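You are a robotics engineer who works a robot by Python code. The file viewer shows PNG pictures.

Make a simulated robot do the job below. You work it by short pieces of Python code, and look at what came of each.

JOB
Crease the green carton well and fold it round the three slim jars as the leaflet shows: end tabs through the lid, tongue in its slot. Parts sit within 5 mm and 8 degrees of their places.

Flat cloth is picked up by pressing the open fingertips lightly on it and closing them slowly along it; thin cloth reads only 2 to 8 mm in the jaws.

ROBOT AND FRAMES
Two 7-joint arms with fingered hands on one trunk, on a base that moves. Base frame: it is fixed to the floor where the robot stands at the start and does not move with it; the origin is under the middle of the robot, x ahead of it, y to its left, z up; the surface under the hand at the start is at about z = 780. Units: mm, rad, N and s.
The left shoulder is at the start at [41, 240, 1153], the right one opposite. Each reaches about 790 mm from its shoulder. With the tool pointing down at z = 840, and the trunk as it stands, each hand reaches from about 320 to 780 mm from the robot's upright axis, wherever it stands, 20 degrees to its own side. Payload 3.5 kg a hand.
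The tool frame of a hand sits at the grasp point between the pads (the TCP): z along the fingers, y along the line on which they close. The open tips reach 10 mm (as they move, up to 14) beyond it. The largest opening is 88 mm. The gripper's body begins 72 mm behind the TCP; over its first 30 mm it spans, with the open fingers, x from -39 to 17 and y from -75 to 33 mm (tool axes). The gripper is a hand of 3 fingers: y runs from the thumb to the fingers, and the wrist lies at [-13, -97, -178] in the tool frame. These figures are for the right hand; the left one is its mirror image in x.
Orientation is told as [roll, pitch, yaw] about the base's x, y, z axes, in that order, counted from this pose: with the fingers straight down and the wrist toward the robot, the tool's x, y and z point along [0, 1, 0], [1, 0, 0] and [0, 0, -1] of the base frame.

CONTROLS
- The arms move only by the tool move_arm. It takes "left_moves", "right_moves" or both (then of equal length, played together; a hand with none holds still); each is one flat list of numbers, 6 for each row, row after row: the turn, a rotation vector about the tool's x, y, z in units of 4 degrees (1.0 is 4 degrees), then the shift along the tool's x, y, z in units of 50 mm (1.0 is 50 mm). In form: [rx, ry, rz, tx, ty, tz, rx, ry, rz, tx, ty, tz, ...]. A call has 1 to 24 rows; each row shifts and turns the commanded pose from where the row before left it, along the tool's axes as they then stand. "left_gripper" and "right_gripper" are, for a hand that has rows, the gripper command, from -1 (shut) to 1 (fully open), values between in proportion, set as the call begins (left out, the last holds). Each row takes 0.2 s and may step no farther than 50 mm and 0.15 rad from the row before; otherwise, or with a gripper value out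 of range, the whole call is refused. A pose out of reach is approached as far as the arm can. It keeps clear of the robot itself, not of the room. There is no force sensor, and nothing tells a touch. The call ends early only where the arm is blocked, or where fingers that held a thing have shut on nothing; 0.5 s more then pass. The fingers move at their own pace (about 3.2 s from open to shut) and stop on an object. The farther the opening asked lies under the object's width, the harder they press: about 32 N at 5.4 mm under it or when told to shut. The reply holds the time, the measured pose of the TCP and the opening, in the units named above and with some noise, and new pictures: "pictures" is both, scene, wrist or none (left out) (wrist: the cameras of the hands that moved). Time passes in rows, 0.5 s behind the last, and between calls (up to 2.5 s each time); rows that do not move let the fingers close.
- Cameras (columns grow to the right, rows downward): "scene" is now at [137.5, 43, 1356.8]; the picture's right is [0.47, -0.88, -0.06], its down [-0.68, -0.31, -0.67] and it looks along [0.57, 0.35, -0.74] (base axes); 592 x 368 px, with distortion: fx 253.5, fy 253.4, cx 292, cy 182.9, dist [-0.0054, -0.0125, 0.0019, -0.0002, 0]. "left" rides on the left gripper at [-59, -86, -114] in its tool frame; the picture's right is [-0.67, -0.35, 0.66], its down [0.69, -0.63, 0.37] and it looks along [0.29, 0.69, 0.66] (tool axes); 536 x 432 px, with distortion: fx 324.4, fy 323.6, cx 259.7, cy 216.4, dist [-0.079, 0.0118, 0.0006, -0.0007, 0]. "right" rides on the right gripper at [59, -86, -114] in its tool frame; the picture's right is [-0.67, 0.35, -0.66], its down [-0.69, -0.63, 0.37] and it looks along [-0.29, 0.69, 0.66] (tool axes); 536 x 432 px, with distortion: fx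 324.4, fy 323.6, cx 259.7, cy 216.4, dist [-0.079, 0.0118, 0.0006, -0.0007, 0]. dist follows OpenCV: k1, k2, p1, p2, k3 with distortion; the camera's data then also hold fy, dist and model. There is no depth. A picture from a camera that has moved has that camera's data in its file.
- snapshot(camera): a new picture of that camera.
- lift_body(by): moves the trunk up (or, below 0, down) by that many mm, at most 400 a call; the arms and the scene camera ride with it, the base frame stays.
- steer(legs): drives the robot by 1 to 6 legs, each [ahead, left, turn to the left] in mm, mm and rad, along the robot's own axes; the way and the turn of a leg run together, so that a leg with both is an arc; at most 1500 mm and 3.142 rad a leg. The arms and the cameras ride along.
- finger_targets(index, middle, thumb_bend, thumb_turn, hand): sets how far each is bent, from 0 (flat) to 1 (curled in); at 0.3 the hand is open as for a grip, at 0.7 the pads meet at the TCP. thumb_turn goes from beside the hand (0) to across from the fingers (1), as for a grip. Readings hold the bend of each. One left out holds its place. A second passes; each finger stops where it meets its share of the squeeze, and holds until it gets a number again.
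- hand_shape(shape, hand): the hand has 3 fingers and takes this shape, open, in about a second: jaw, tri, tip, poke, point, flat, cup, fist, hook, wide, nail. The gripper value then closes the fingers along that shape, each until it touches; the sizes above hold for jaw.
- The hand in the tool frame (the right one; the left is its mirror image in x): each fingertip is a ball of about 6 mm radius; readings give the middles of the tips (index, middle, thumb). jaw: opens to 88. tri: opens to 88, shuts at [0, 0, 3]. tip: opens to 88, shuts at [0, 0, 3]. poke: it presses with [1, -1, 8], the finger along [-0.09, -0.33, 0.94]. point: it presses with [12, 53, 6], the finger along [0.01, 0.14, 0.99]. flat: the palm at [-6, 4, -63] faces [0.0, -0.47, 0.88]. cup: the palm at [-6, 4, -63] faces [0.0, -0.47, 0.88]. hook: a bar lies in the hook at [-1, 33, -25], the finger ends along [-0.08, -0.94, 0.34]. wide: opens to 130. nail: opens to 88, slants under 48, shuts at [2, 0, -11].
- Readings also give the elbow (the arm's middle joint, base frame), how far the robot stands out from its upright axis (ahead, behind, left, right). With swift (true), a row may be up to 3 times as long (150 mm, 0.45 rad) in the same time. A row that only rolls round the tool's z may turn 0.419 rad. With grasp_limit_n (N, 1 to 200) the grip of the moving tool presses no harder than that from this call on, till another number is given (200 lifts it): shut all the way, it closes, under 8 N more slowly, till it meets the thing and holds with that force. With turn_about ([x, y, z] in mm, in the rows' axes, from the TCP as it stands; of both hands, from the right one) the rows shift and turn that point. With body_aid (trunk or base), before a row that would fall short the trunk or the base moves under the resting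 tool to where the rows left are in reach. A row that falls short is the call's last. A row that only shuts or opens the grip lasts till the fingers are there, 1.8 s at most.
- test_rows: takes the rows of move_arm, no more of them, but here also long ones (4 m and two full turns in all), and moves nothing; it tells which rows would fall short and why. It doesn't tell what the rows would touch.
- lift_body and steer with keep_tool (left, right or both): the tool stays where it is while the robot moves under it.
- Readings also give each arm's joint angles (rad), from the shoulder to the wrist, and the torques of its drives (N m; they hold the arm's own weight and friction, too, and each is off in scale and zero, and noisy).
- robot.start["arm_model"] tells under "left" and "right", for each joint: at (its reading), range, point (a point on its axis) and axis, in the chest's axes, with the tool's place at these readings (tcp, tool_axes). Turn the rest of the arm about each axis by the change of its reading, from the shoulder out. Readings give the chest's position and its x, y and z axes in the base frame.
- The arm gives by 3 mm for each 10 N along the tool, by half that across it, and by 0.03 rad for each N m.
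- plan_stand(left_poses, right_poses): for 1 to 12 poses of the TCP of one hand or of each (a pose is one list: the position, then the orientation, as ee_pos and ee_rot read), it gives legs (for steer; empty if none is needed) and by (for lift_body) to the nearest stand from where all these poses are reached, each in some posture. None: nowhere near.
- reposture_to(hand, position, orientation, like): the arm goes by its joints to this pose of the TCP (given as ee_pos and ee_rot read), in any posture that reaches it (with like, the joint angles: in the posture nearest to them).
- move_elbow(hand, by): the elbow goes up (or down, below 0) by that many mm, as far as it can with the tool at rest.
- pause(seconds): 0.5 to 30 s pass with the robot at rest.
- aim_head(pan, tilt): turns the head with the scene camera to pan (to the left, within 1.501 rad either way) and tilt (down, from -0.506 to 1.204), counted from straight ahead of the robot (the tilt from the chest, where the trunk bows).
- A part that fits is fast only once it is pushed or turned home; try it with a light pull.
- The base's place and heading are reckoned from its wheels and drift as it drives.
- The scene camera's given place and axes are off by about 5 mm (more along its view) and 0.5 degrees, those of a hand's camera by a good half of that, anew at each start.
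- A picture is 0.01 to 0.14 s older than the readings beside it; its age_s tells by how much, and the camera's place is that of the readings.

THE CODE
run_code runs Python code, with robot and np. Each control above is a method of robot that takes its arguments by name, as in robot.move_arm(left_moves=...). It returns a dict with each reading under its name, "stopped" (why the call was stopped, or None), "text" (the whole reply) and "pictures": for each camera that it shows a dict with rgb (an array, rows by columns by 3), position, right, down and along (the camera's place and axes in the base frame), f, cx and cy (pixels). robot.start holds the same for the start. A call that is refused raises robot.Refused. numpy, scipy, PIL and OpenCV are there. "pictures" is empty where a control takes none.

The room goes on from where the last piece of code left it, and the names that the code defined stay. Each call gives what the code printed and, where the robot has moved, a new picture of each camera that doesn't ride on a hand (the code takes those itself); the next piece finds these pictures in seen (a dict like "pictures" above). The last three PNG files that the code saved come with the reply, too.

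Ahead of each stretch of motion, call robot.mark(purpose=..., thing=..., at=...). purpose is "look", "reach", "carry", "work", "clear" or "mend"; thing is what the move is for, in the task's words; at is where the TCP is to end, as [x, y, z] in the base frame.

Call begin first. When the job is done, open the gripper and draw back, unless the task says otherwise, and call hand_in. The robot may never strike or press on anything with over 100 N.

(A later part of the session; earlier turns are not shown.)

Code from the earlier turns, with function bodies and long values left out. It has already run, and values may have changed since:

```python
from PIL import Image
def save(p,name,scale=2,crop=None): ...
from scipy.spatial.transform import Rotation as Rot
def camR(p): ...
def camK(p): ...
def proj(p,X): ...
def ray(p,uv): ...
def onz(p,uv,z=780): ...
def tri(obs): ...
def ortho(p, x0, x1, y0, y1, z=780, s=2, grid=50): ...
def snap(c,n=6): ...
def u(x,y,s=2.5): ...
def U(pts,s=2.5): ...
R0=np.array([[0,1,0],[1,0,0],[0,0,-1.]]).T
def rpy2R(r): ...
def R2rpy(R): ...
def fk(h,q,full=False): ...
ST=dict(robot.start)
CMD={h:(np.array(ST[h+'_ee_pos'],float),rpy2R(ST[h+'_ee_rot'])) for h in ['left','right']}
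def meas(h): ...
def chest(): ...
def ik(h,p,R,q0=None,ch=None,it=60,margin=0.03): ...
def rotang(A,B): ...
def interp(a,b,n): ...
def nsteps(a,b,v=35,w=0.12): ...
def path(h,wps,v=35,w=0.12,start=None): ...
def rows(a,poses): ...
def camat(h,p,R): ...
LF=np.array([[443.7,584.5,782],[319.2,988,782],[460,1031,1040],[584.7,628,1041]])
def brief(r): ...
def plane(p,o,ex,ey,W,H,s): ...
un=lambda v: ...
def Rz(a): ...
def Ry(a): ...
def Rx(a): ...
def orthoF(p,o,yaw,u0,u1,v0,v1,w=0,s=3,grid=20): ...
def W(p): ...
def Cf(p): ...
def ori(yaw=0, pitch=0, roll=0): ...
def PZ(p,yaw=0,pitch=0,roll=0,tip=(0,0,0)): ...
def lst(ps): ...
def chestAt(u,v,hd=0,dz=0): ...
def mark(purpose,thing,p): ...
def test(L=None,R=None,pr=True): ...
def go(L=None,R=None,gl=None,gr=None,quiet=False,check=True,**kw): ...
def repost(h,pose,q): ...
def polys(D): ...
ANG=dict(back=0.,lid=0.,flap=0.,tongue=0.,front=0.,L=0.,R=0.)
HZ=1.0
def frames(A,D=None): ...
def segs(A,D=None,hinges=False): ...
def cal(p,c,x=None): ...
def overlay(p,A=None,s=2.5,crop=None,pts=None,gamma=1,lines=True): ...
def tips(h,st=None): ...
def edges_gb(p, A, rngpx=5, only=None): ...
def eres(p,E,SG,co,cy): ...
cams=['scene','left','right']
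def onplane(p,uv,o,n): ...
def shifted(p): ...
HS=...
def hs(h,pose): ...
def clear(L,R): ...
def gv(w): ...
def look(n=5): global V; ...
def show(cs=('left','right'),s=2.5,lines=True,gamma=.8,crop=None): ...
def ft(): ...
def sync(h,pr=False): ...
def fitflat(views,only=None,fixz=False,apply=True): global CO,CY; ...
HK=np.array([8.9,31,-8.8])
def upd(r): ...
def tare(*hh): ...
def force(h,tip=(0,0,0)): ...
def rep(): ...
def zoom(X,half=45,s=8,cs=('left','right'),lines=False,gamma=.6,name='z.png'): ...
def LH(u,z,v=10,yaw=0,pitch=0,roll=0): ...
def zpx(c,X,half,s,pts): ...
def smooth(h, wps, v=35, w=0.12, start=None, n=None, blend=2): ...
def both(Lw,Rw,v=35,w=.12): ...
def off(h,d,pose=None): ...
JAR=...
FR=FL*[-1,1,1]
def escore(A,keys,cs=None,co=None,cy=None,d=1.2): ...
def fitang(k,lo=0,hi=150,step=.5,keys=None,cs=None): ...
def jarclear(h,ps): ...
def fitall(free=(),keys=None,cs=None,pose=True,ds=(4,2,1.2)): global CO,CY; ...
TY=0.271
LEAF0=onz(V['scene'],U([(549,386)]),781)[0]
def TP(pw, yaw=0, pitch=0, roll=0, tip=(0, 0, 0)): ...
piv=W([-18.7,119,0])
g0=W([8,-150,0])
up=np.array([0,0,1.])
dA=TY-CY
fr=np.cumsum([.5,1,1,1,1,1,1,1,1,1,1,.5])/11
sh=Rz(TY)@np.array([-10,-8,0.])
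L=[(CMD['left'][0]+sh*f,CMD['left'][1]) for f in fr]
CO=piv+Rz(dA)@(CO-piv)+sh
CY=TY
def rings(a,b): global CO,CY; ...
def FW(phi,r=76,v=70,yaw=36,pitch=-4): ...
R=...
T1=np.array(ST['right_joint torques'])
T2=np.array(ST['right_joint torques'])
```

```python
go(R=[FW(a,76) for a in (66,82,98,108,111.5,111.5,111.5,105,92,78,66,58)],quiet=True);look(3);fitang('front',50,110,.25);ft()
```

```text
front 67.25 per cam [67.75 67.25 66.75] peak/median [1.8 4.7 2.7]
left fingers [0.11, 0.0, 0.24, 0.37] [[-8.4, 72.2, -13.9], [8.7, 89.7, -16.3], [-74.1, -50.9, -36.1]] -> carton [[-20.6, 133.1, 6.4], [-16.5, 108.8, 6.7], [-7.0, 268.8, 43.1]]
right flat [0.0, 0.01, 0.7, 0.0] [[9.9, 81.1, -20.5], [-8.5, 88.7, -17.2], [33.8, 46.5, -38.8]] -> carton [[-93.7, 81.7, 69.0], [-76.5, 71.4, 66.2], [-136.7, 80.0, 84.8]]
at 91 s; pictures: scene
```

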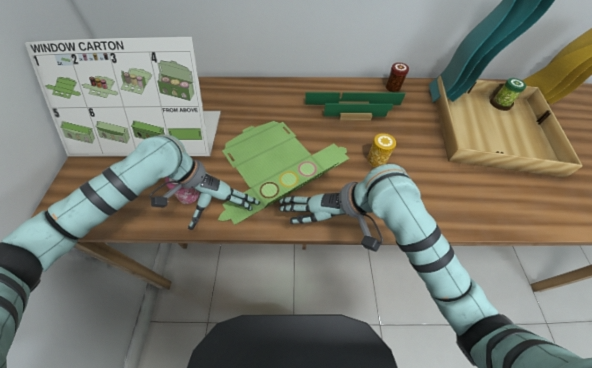

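```python
go(R=[FW(a,76) for a in (66,82,98,108,111.5)],quiet=True)
upd(robot.pause(seconds=30));look(2);fitang('front',105,125,.25,cs=['left'])
go(R=[FW(a,76) for a in (105,92,78,66,58)],quiet=True);look(3);fitang('front',50,110,.25);ft();show(('left',))
```

```text
front 117.75 per cam [117.75] peak/median [1.7]
front 68.0 per cam [69.25 68.   66.75] peak/median [1.7 4.4 2.6]
left fingers [0.11, 0.0, 0.24, 0.37] [[-6.7, 71.7, -13.6], [8.7, 89.7, -16.3], [-74.1, -50.9, -36.1]] -> carton [[-19.2, 132.6, 6.1], [-16.8, 108.9, 6.6], [-7.2, 268.9, 43.0]]
right flat [0.0, 0.0, 0.7, 0.0] [[9.9, 81.1, -20.5], [-8.6, 88.9, -16.8], [33.8, 46.5, -38.8]] -> carton [[-93.3, 81.2, 71.0], [-75.9, 70.9, 67.9], [-136.3, 79.5, 86.8]]
at 124 s; pictures: scene, left.png
```

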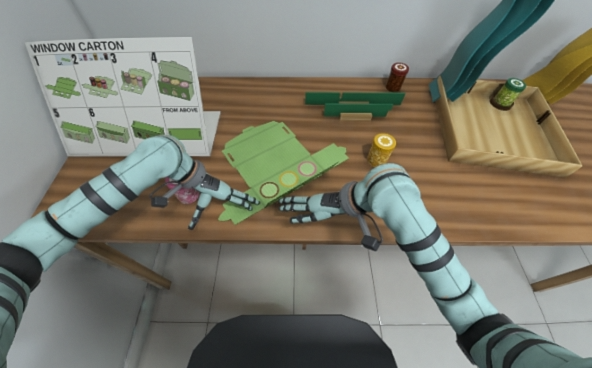

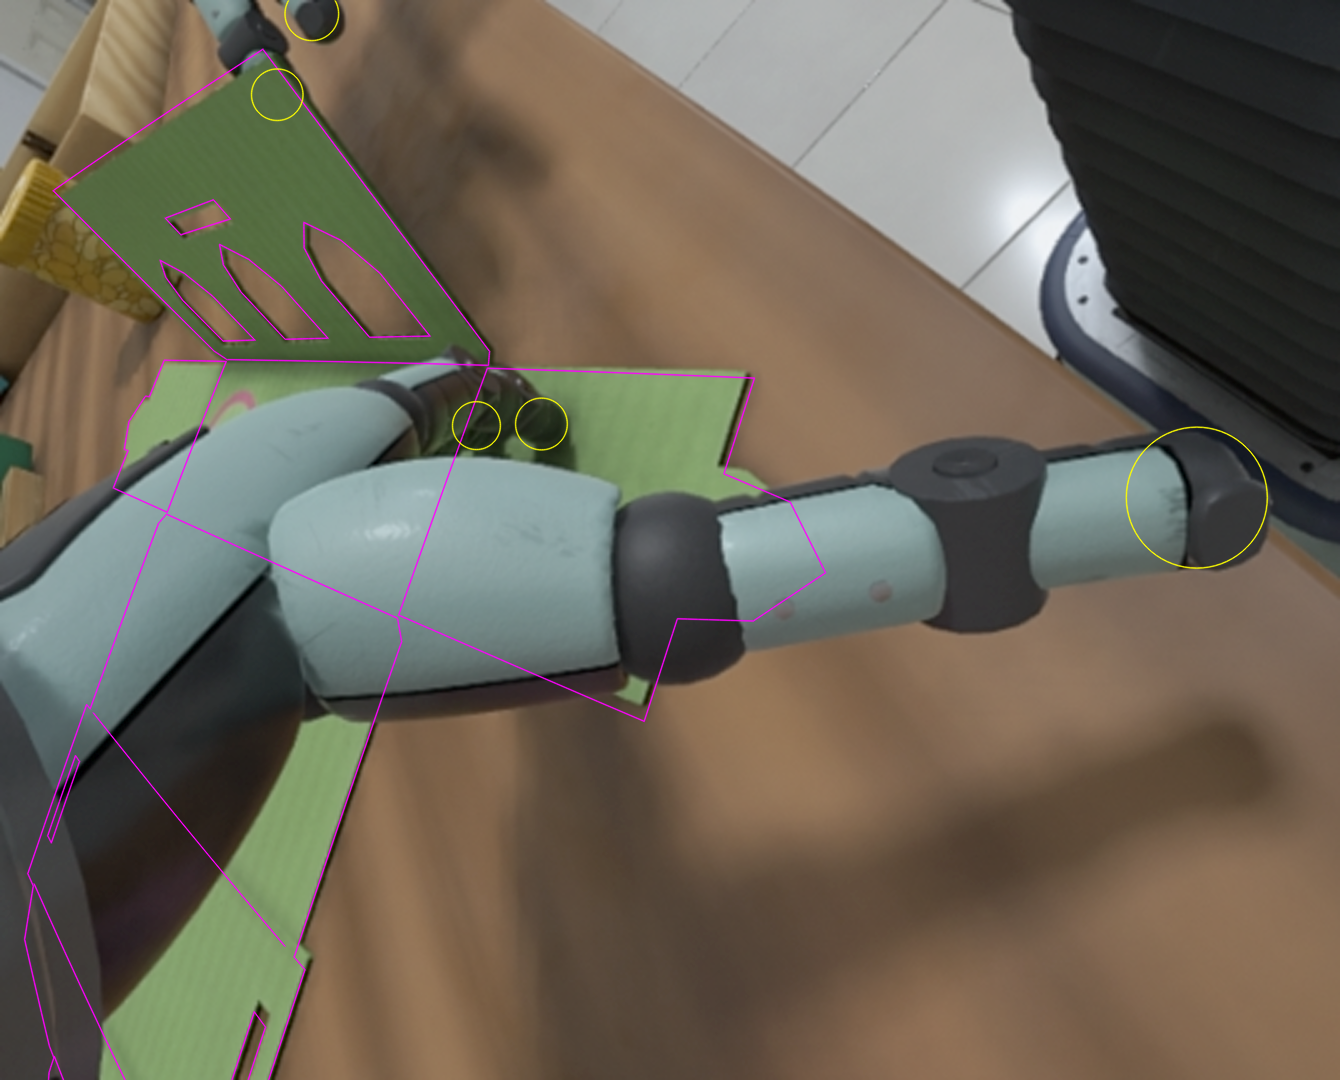

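```python
fitall(['front'],ds=(2,1.2))
BASE=np.array(ST['robot x, y, heading'][:2]+[779.5])
print('now',(CO-BASE)@Rz(TY))
def pinchF(co,cy,th=68,r=77,v=0,dz=0,pitch=-15):
    p=co+Rz(cy)@np.array([-35.8-r*np.cos(np.radians(th)),v,1+r*np.sin(np.radians(th))+dz])
    return (p,Rz(cy)@Ry(np.radians(pitch))@R0)
for X,Y,v in [(450,-5,0),(470,-5,-30),(485,-5,-30)]:
    tgt=BASE+Rz(TY)@[X,Y,0]
    R=[pinchF(CO,CY,r=130,v=v),pinchF(CO,CY,v=v),pinchF(tgt,TY,v=v),pinchF(tgt,TY,45,v=v,pitch=-30),pinchF(tgt,TY,25,v=v,pitch=-45)]
    print(X,Y,v,test(R=R,pr=False))
    L=[TP(tgt+Rz(TY)@[200,60,80],-15,0,-12,tip=HK),TP(tgt+Rz(TY)@[240,48,7],-15,0,-12,tip=HK)]
    print(test(L=L,pr=False),ik('left',*L[-1])[0])
```

```text
shift [ 0.  -0.2  0.4] {'front': 68.0} CO [408.399 364.752 779.498] 0.878
now [521.561  14.668  -0.002]
450 -5 0 True
True [ 1.092  0.226 -0.656  0.765  1.003 -0.937  0.571]
470 -5 -30 True
True [ 1.207  0.153 -0.638  0.486  1.093 -0.83   0.377]
485 -5 -30 True
left hand would fall short: row 2 (row 2: the arm is stretched; short by 7.0 mm and 0.0 rad; the last pose is in reach with the trunk moved by -100.0 mm; with body_aid the robot looks for a place from which the rows are in reach)
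left fingertips at the last pose, as now bent (base frame): [[638.0, 433.0, 794.0], [655.0, 449.0, 794.0], [515.0, 371.0, 830.0]]
False [ 1.374  0.041 -0.888  0.068  1.56  -0.67   0.042]
at 124 s; pictures: scene
```

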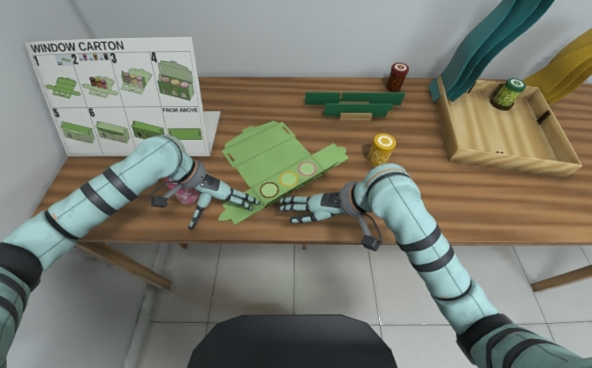

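```python
def leafclear(h,ps):
    C=LF+np.array([-6,-1,0])+Rz(TY)@[0,26,0];e1=un(C[1]-C[0]);e2=un(C[3]-C[0]);m=1e9
    for p in ps:
        s=hs(h,p)-C[0];a=np.clip(s@e1,0,422);b=np.clip(s@e2,0,300)
        m=min(m,(np.linalg.norm(s-a[:,None]*e1-b[:,None]*e2,axis=1)-HS[:,3]).min())
    return round(m)
def safe(L=None,R=None,m=5,skip=()):
    c=clear(L or [CMD['left']],R or [CMD['right']]);o={'hands':c[0]}
    for h,ps in (('left',L),('right',R)):
        if ps:
            for k,v in jarclear(h,ps).items():
                if k not in skip: o[h[0]+k]=v
            o[h[0]+'leaf']=leafclear(h,ps);o[h[0]+'table']=round(min((hs(h,p)[[0,1,2,8,9,10],2]-HS[[0,1,2,8,9,10],3]).min() for p in ps)-780)
    bad={k:v for k,v in o.items() if v<m}
    if bad: raise RuntimeError('too close, nothing moved: %s %s'%(bad,c))
    return {k:v for k,v in o.items() if v<40}
def sgo(L=None,R=None,m=5,skip=(),**kw):
    o=safe(L,R,m,skip)
    if o: print('near',o)
    kw.setdefault('quiet',True);return go(L,R,**kw)
tgt=BASE+Rz(TY)@[450,-5,0]
L,R=both([off('left',[0,0,60]),TP(tgt+Rz(TY)@[70,170,130],-35)],[off('right',[-25,0,10]),off('right',[-25,-10,60]),pinchF(CO,CY,r=135)])
mark('reach','front wall of the green carton',pinchF(CO,CY)[0])
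sgo(L,R)
upd(robot.hand_shape(shape='jaw',hand='right'));upd(robot.hand_shape(shape='hook',hand='left'));ft()
sgo(R=smooth('right',[pinchF(CO,CY,r=100)],v=15),gr=gv(34));ft()
look();fitall(['front'],ds=(2,1.2));show()
```

```text
near {'lpink': 22}
left hook [0.56, 0.5, 0.35, 0.21] [[-5.5, 29.9, -11.3], [8.9, 32.8, -8.6], [-45.5, 36.8, -32.5]] -> carton [[89.6, 92.8, 141.8], [104.1, 95.0, 139.2], [54.3, 72.6, 162.9]]
right jaw [0.31, 0.3, 0.3, 0.97] [[5.4, 49.2, 1.4], [-9.5, 49.9, 3.5], [-0.6, -50.2, 1.9]] -> carton [[-39.2, 6.6, 138.6], [-37.9, -8.3, 136.7], [-135.1, 0.3, 112.6]]
left hook [0.59, 0.53, 0.75, 0.14] [[-5.2, 27.9, -13.6], [8.7, 31.3, -9.2], [-40.5, 40.2, -35.1]] -> carton [[89.1, 94.9, 144.1], [103.4, 96.4, 139.8], [60.1, 71.2, 165.6]]
right jaw [0.58, 0.55, 0.55, 1.0] [[5.7, 19.9, 3.2], [-8.9, 23.1, 3.0], [0.6, -22.4, 2.2]] -> carton [[-52.8, 6.7, 95.3], [-49.7, -7.9, 96.3], [-93.9, 1.5, 85.4]]
shift [0.4 0.  0.1] {'front': 67.5} CO [408.655 365.06  779.498] 0.88
at 130 s; pictures: scene, left.png, right.png
```

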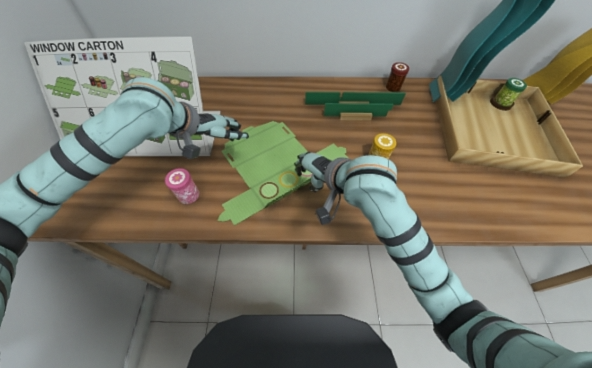

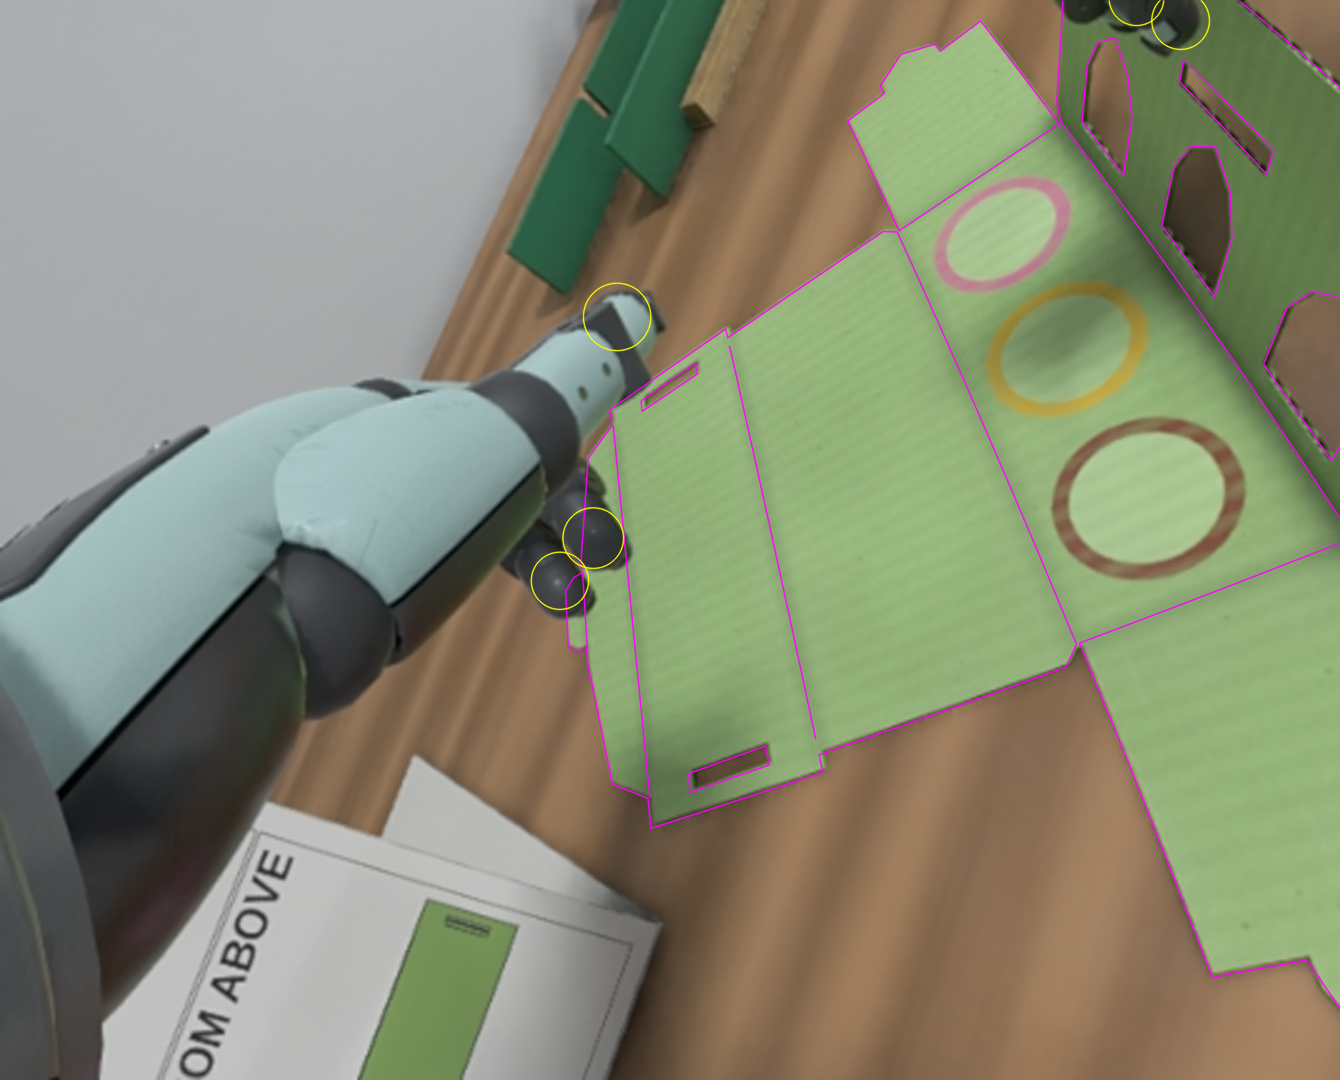

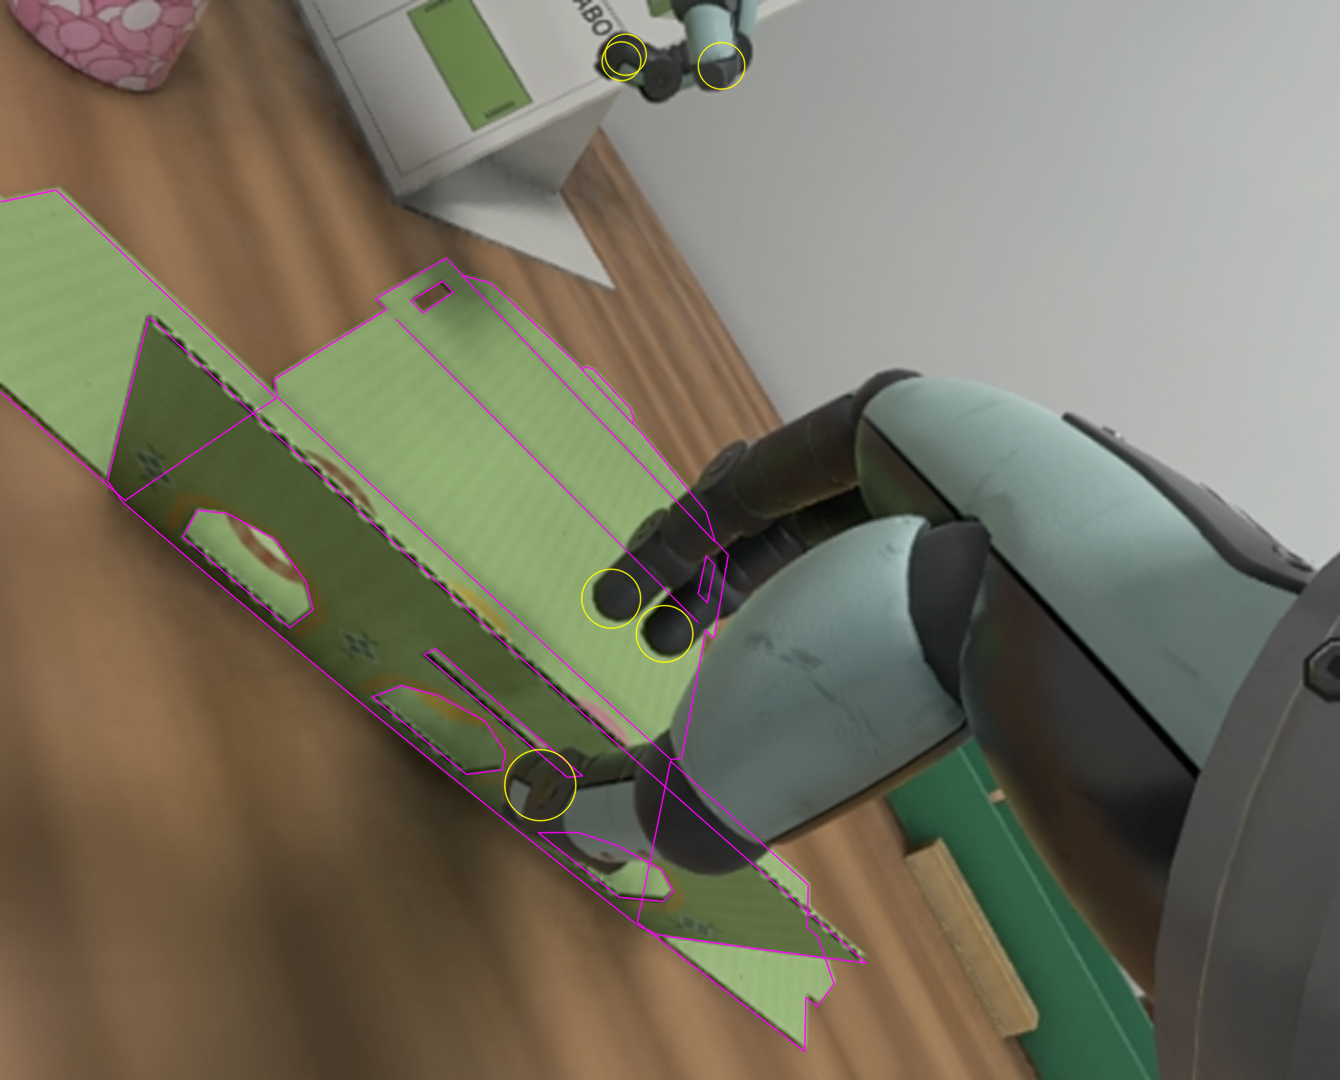

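```python
R=smooth('right',[pinchF(CO,CY,pitch=-20)],v=12)
sgo(R=R+[R[-1]],gr=-1,grasp_limit_n=12);ft();print(ST['right_opening'])
fr=np.cumsum([.5,1,1,1,1,1,1,1,1,.5])/9
R=[pinchF(CO,CY,pitch=-20,dz=2)]+[pinchF(CO+(tgt-CO)*f,CY+(TY-CY)*f,pitch=-20,dz=2) for f in fr]+[pinchF(tgt,TY,pitch=-20,dz=0)]
for nm,pt in (('yellow',[0,-203,0]),('yellow',[35,-185,0]),('pink',[0,212,0])):
    print(nm,min(np.linalg.norm((CO+(tgt-CO)*f+Rz(CY+(TY-CY)*f)@pt-JAR[nm])[:2]) for f in np.linspace(0,1,30))-27)
    assert min(np.linalg.norm((CO+(tgt-CO)*f+Rz(CY+(TY-CY)*f)@pt-JAR[nm])[:2]) for f in np.linspace(0,1,30))>35
mark('carry','green carton',R[-1][0])
sgo(R=R);CO=tgt.copy();CY=TY;look();fitflat([V[c] for c in cams],only=['back','lid','flap','L','R'],fixz=True);fitang('front',50,90);ft();show(cams)
```

```text
left hook [0.59, 0.53, 0.75, 0.14] [[-5.2, 27.9, -13.6], [8.7, 31.3, -9.2], [-40.5, 40.2, -35.1]] -> carton [[89.0, 94.6, 144.1], [103.2, 96.1, 139.8], [59.9, 71.0, 165.6]]
right jaw [0.7, 0.7, 0.66, 1.0] [[4.8, 5.9, 4.1], [-9.3, 4.8, 3.7], [0.4, -10.2, 2.2]] -> carton [[-58.1, 5.3, 70.6], [-59.2, -8.9, 70.7], [-73.9, 0.8, 67.0]]
2.5
yellow 29.753503012917882
yellow 46.53358837973806
pink 44.796622701695426
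fit n [152, 119, 70] rms 0.65 shift [-3.5 -2.5 -0. ] deg -1.92 [341.986 323.269 779.5  ]
front 71.0 per cam [70.5 50.  71. ] peak/median [1.7 0.  3.2]
left hook [0.59, 0.53, 0.75, 0.14] [[-5.2, 27.9, -13.6], [8.7, 31.3, -9.2], [-40.5, 40.2, -35.1]] -> carton [[89.0, 154.4, 144.1], [99.5, 164.2, 139.8], [79.9, 118.1, 165.6]]
right jaw [0.71, 0.71, 0.69, 1.0] [[2.2, 2.1, 3.6], [-9.5, 1.9, 2.8], [-0.8, -8.5, 2.8]] -> carton [[-57.8, 4.7, 69.8], [-57.9, -7.0, 70.6], [-67.9, 1.4, 67.0]]
at 134 s; pictures: scene, scene.png, left.png, right.png
```

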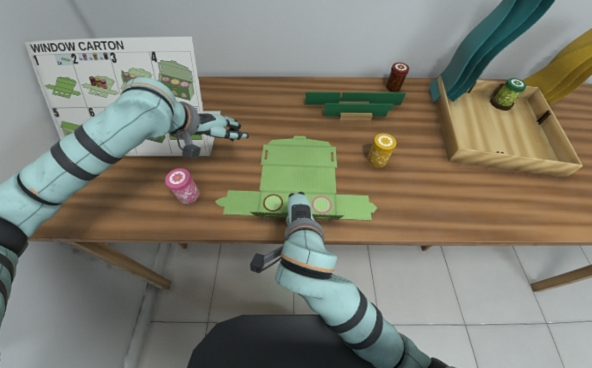

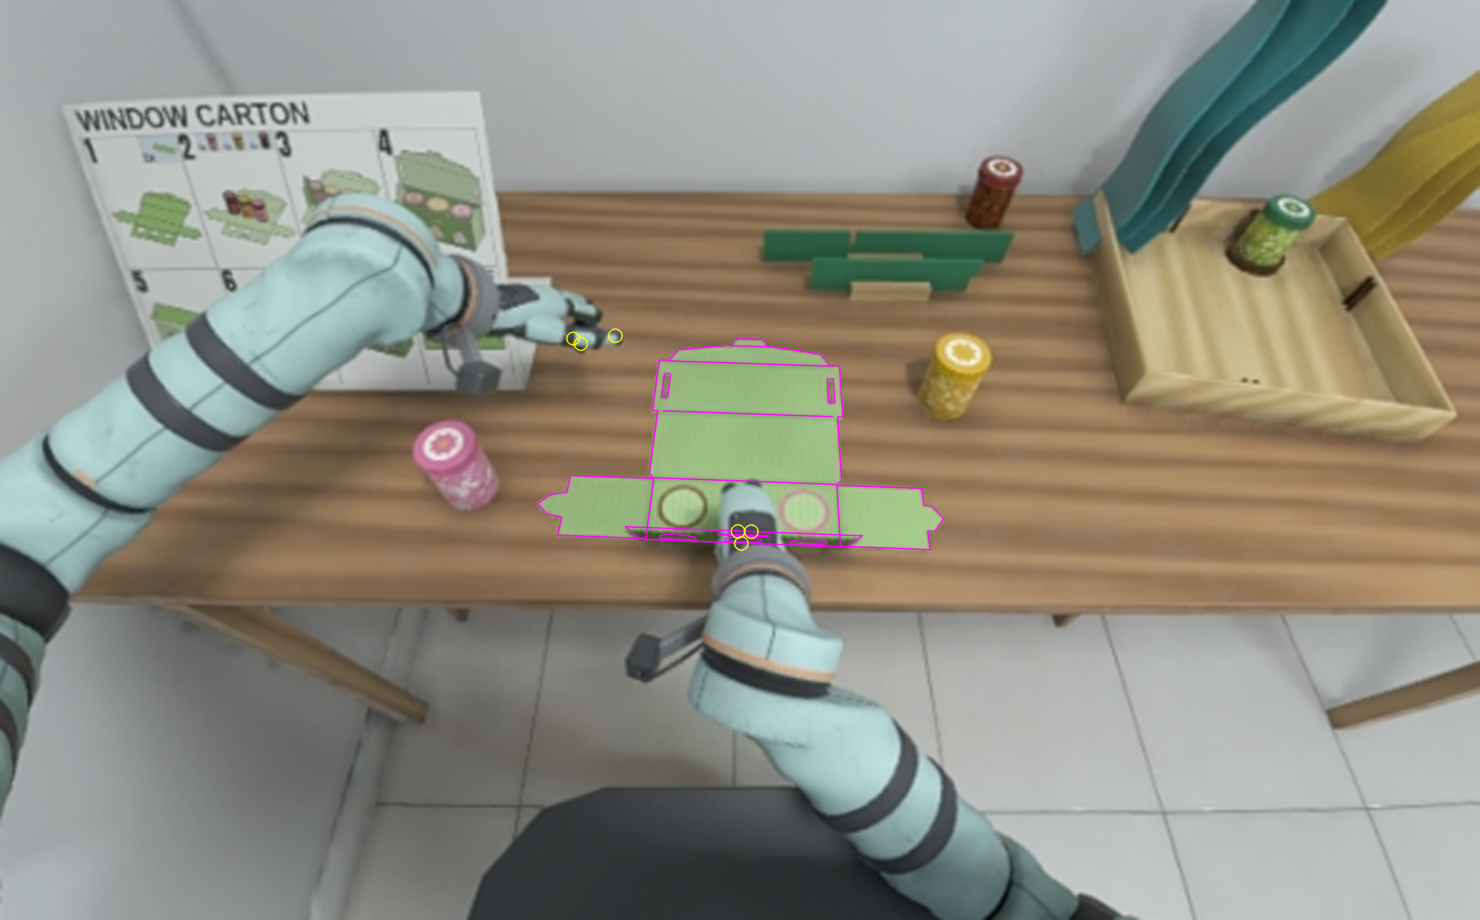

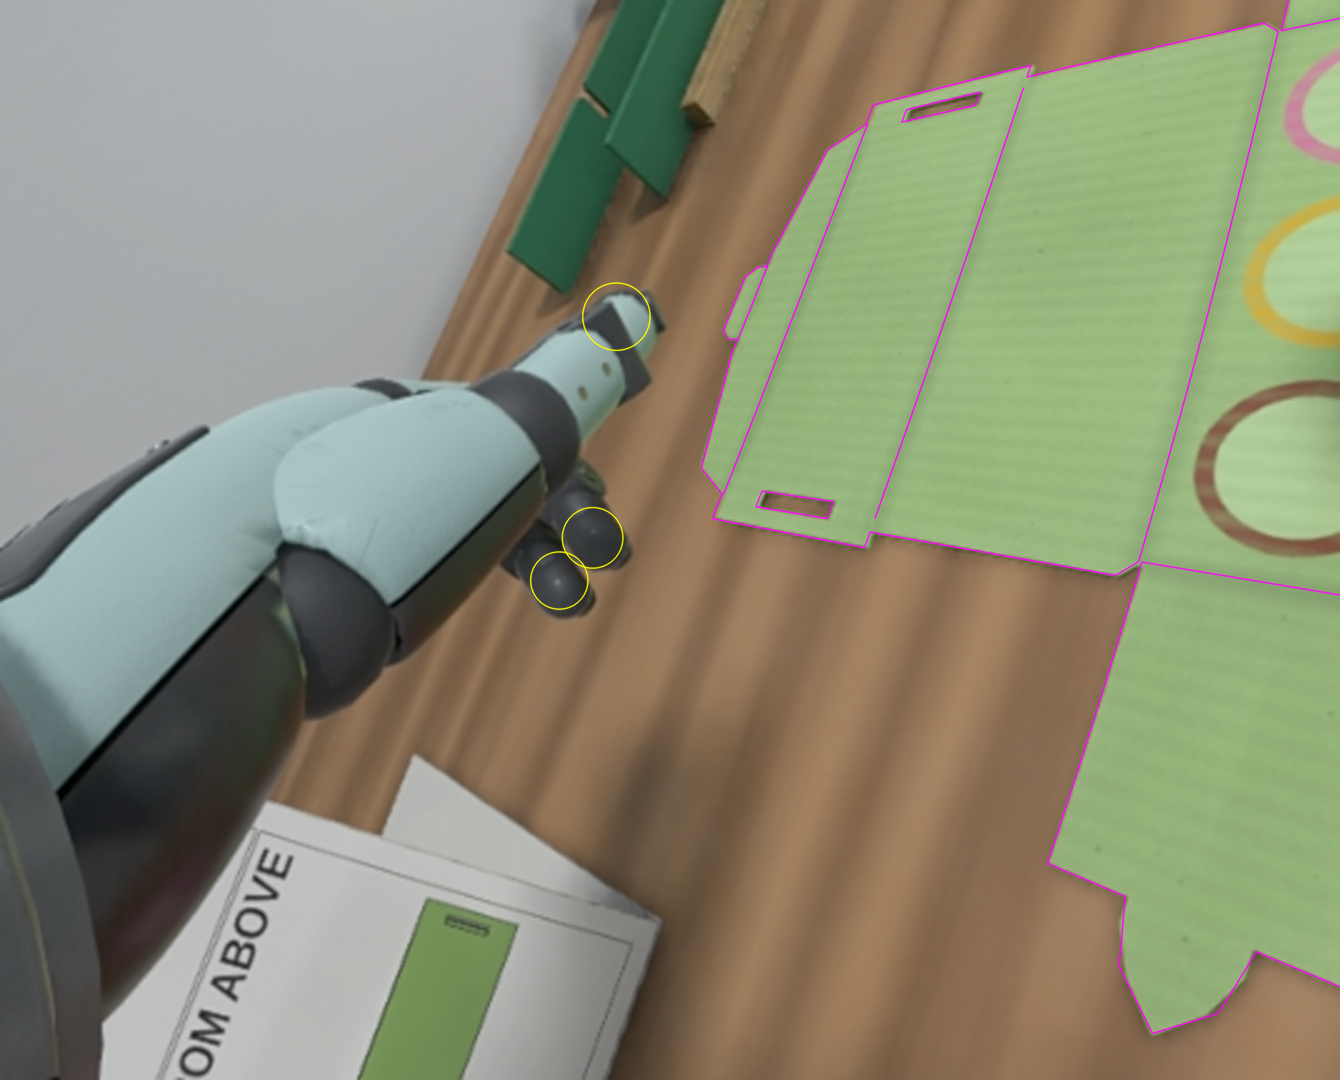

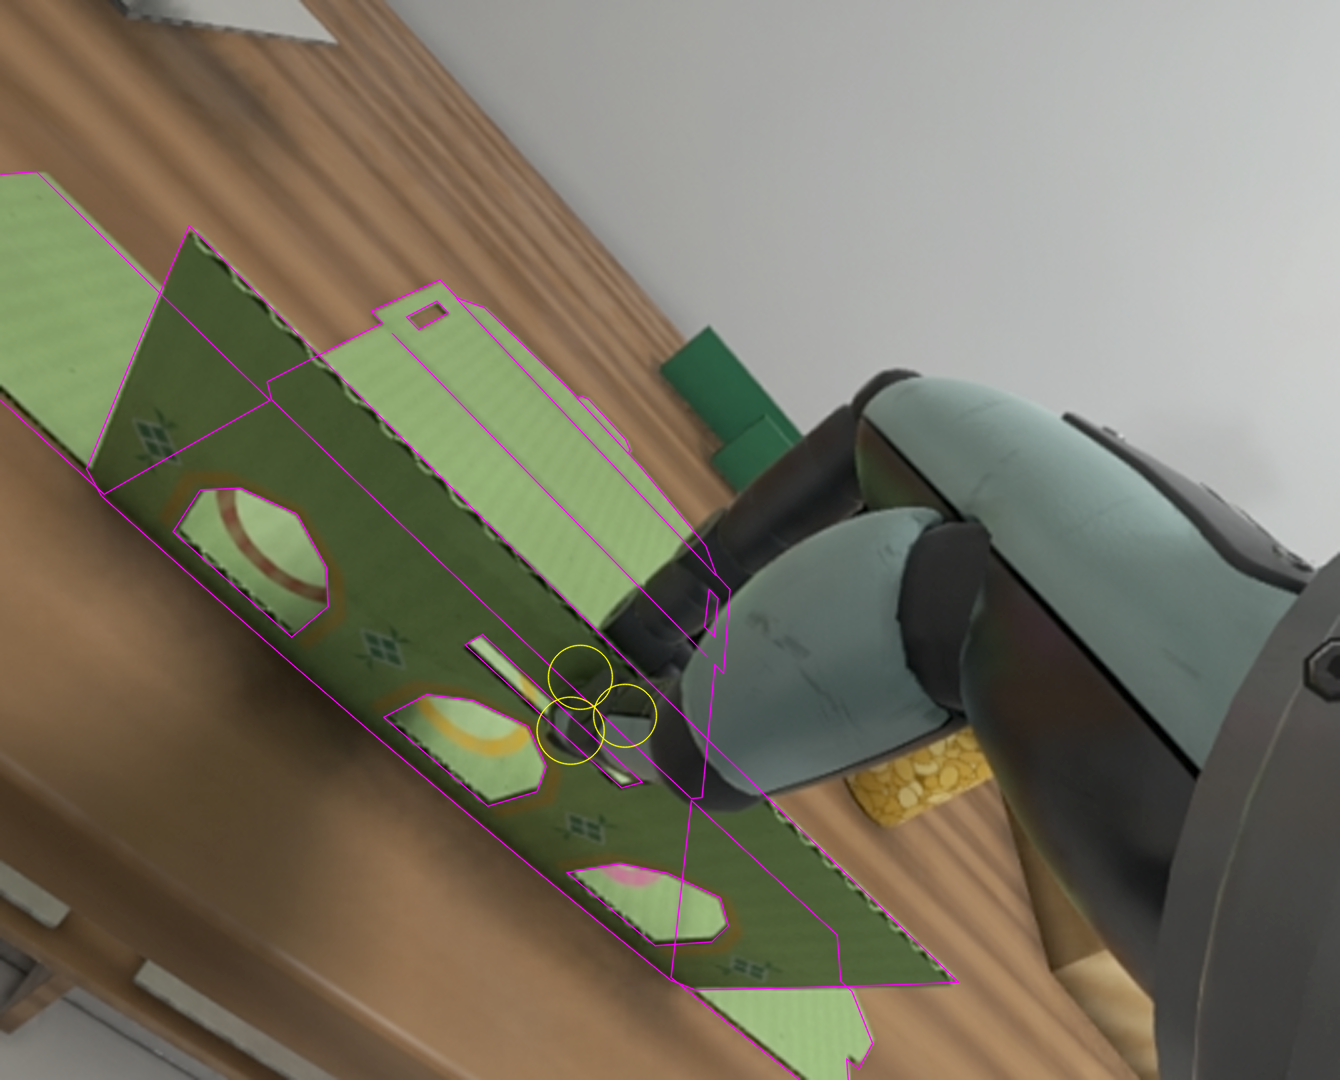

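```python
def rotabout(pose,pc,axis,deg,d=(0,0,0)):
    Q=Rot.from_rotvec(Rz(CY)@un(axis)*np.radians(deg)).as_matrix();c=W(pc)
    return (c+Q@(pose[0]+Rz(CY)@np.array(d,float)-c),Q@pose[1])
RP0=CMD['right']
def rock(a): return rotabout(RP0,[-35.8,0,0],[0,1,0],-a,(0.6,0,-1.6))
_frames=frames
def frames(A,D=None):
    f=_frames(A,D);t=A.get('tilt',0)
    if t:
        Q=Ry(-np.radians(t));c=np.array([-35.8 if t>0 else 35.8,0,HZ]);f={k:(c+Q@(o-c),Q@e,Q@tt) for k,(o,e,tt) in f.items()}
    return f
ANG['tilt']=0.
mark('work','green carton',rock(22)[0])
sgo(R=[rock(a) for a in (1,5,10,15,19,22)]);look()
best=max((escore({**ANG,'tilt':t,'back':-b,'lid':-b*.3},['back','lid','flap','L','R']).sum(),t,b) for t in range(0,24) for b in range(0,16) if b<=t)
print(best);ANG.update(tilt=best[1],back=-best[2],lid=-best[2]*.3);fitang('front',30,90);show(cams)
```

```text
(np.float64(11387.374380046505), 2, 2)
front 47.5 per cam [69.  30.  47.5] peak/median [1.9 0.  3. ]
at 136 s; pictures: scene, scene.png, left.png, right.png
```

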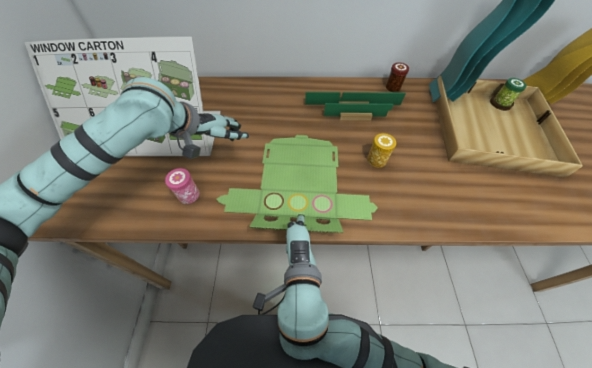

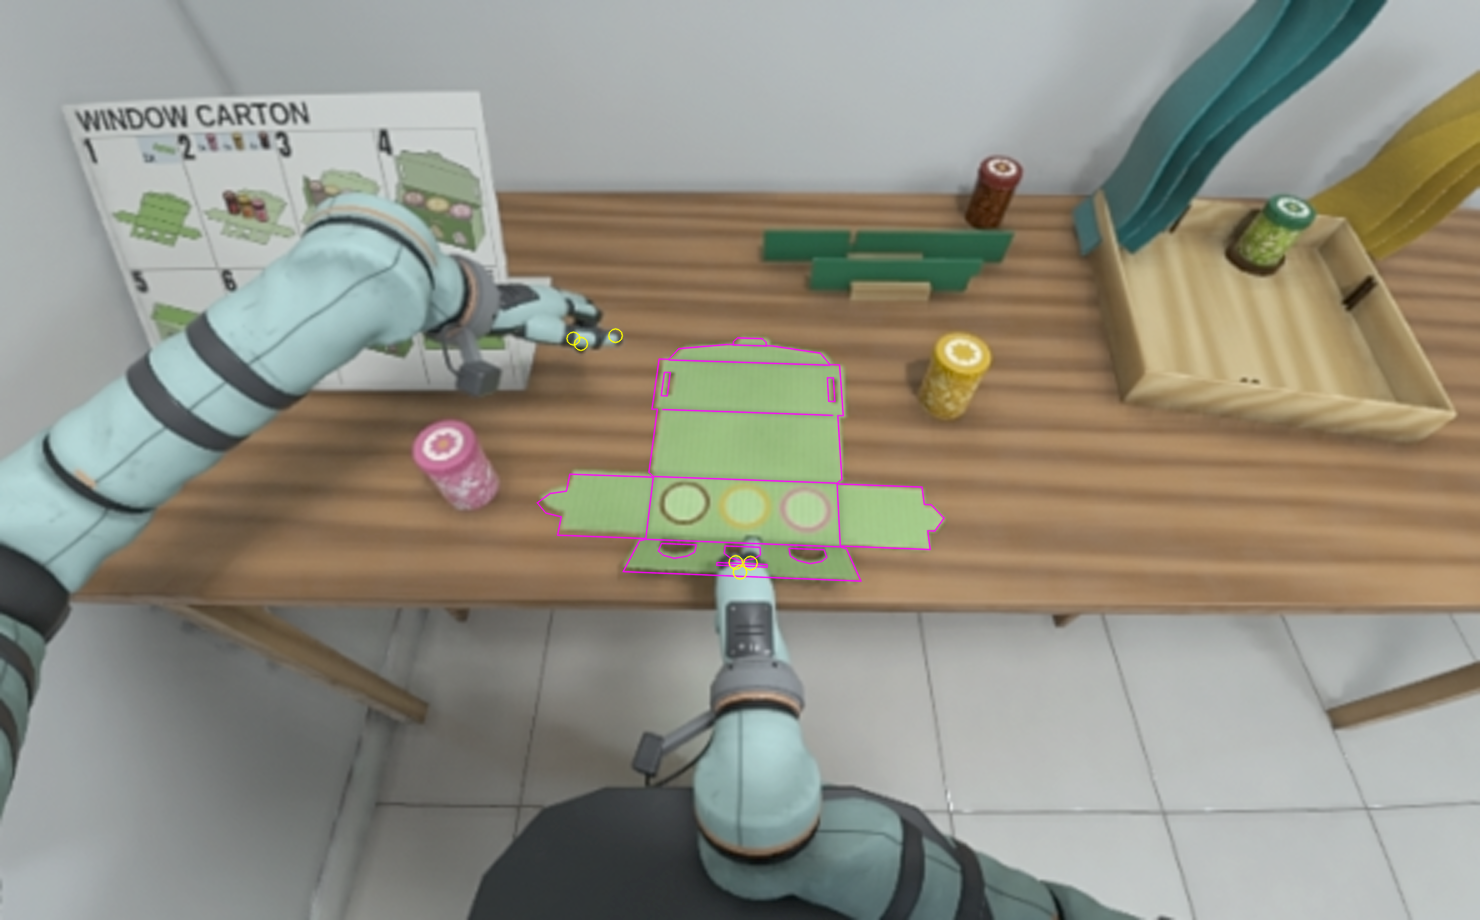

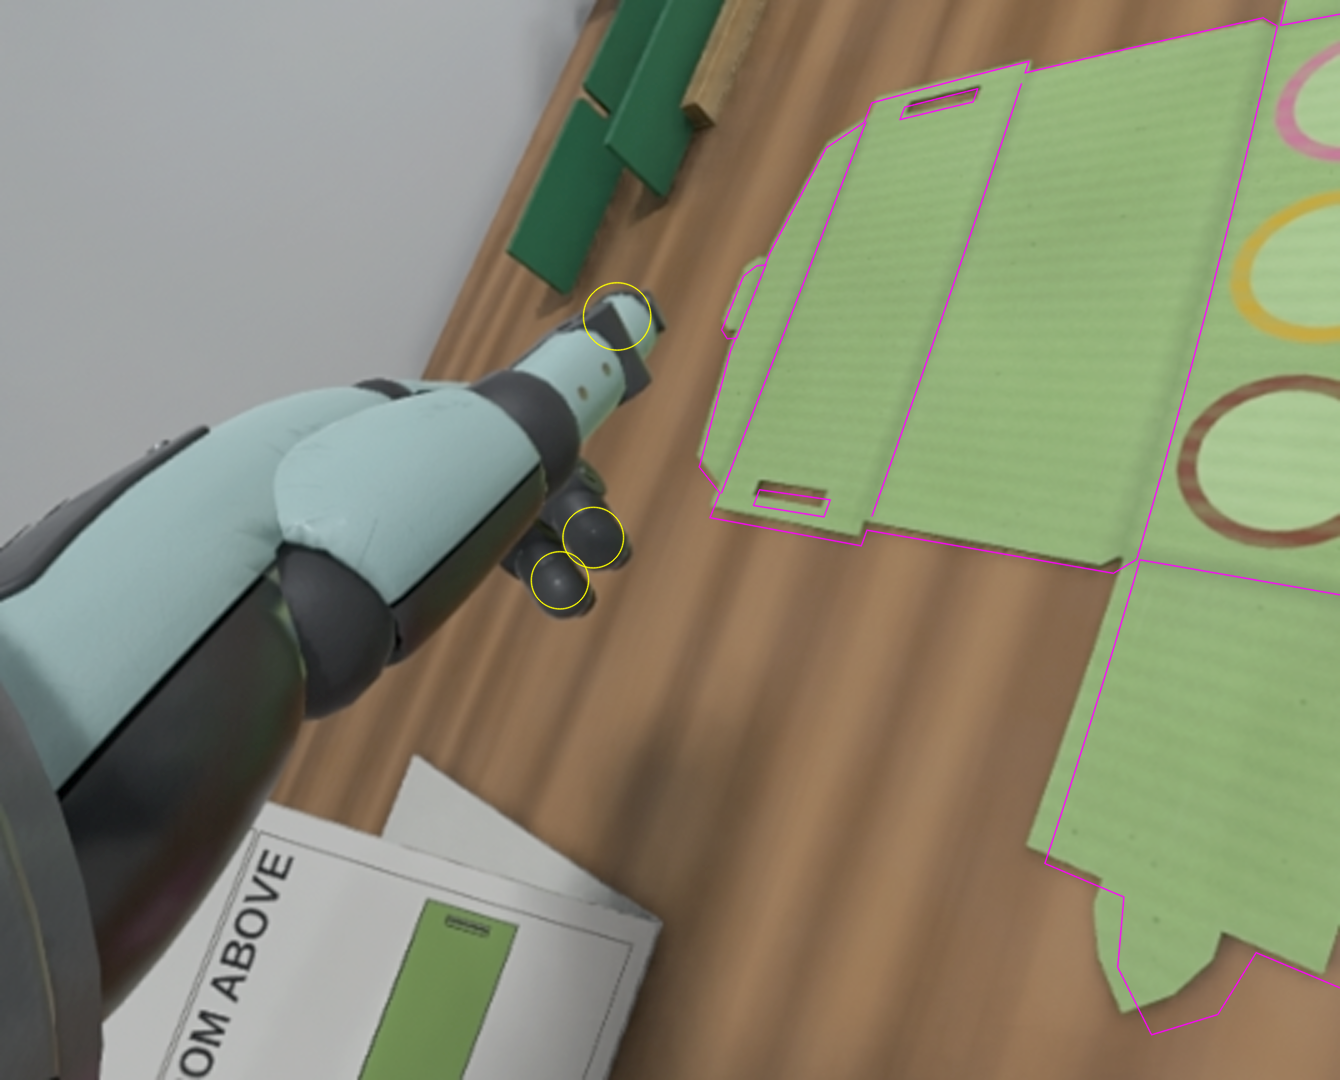

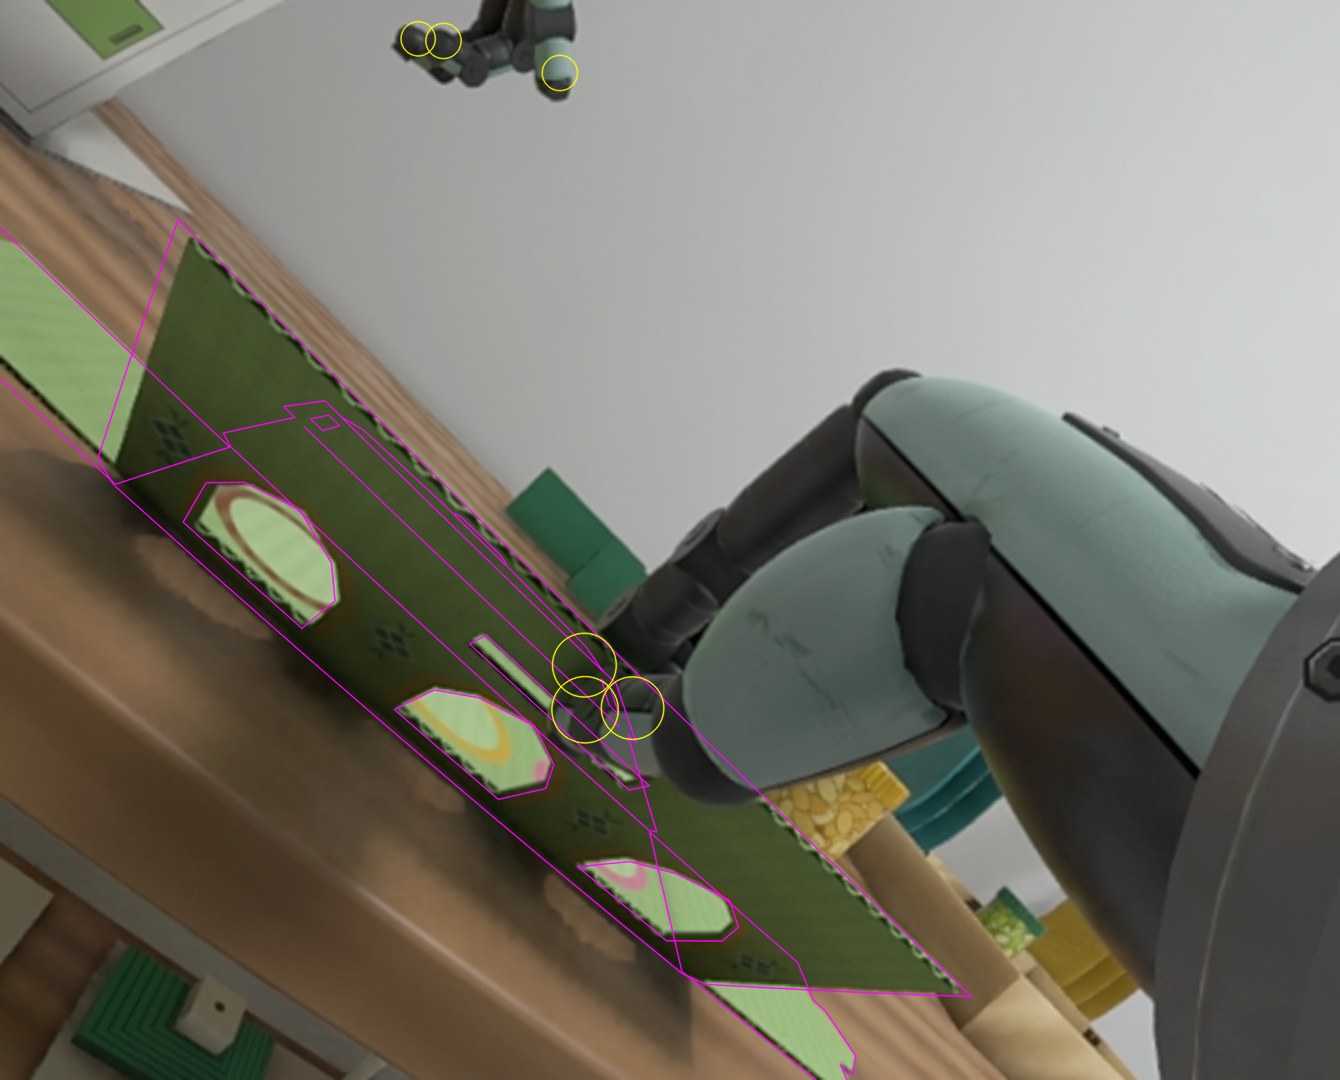

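```python
def fittilt():
    best=max((escore({**ANG,'tilt':t,'back':-b,'lid':-b*.3},['back','lid','flap','L','R'],d=2.5).sum(),t,b) for t in range(0,30) for b in range(0,20) if b<=t+3)
    ANG.update(tilt=best[1],back=-best[2],lid=-best[2]*.3);fitang('front',20,90);fitall(['tilt','back','lid','front'],ds=(2.5,1.2));f=frames(ANG);print('flap hinge',f['flap'][0],'tongue',f['tongue'][0])
R=[rock(a) for a in (25,30,34)];mark('work','green carton',R[-1][0])
go(R=R,quiet=True);look();fittilt();show(cams)
```

```text
front 38.5 per cam [39.  20.  38.5] peak/median [2.  0.  3.6]
shift [ 2.8 -2.  -1.1] {'tilt': 2.8, 'back': -3.8, 'lid': -0.5, 'front': 37.5} CO [345.158 321.979 779.5  ] 0.218
flap hinge [199.678   0.      0.88 ] tongue [227.599   0.      0.129]
at 137 s; pictures: scene, scene.png, left.png, right.png
```

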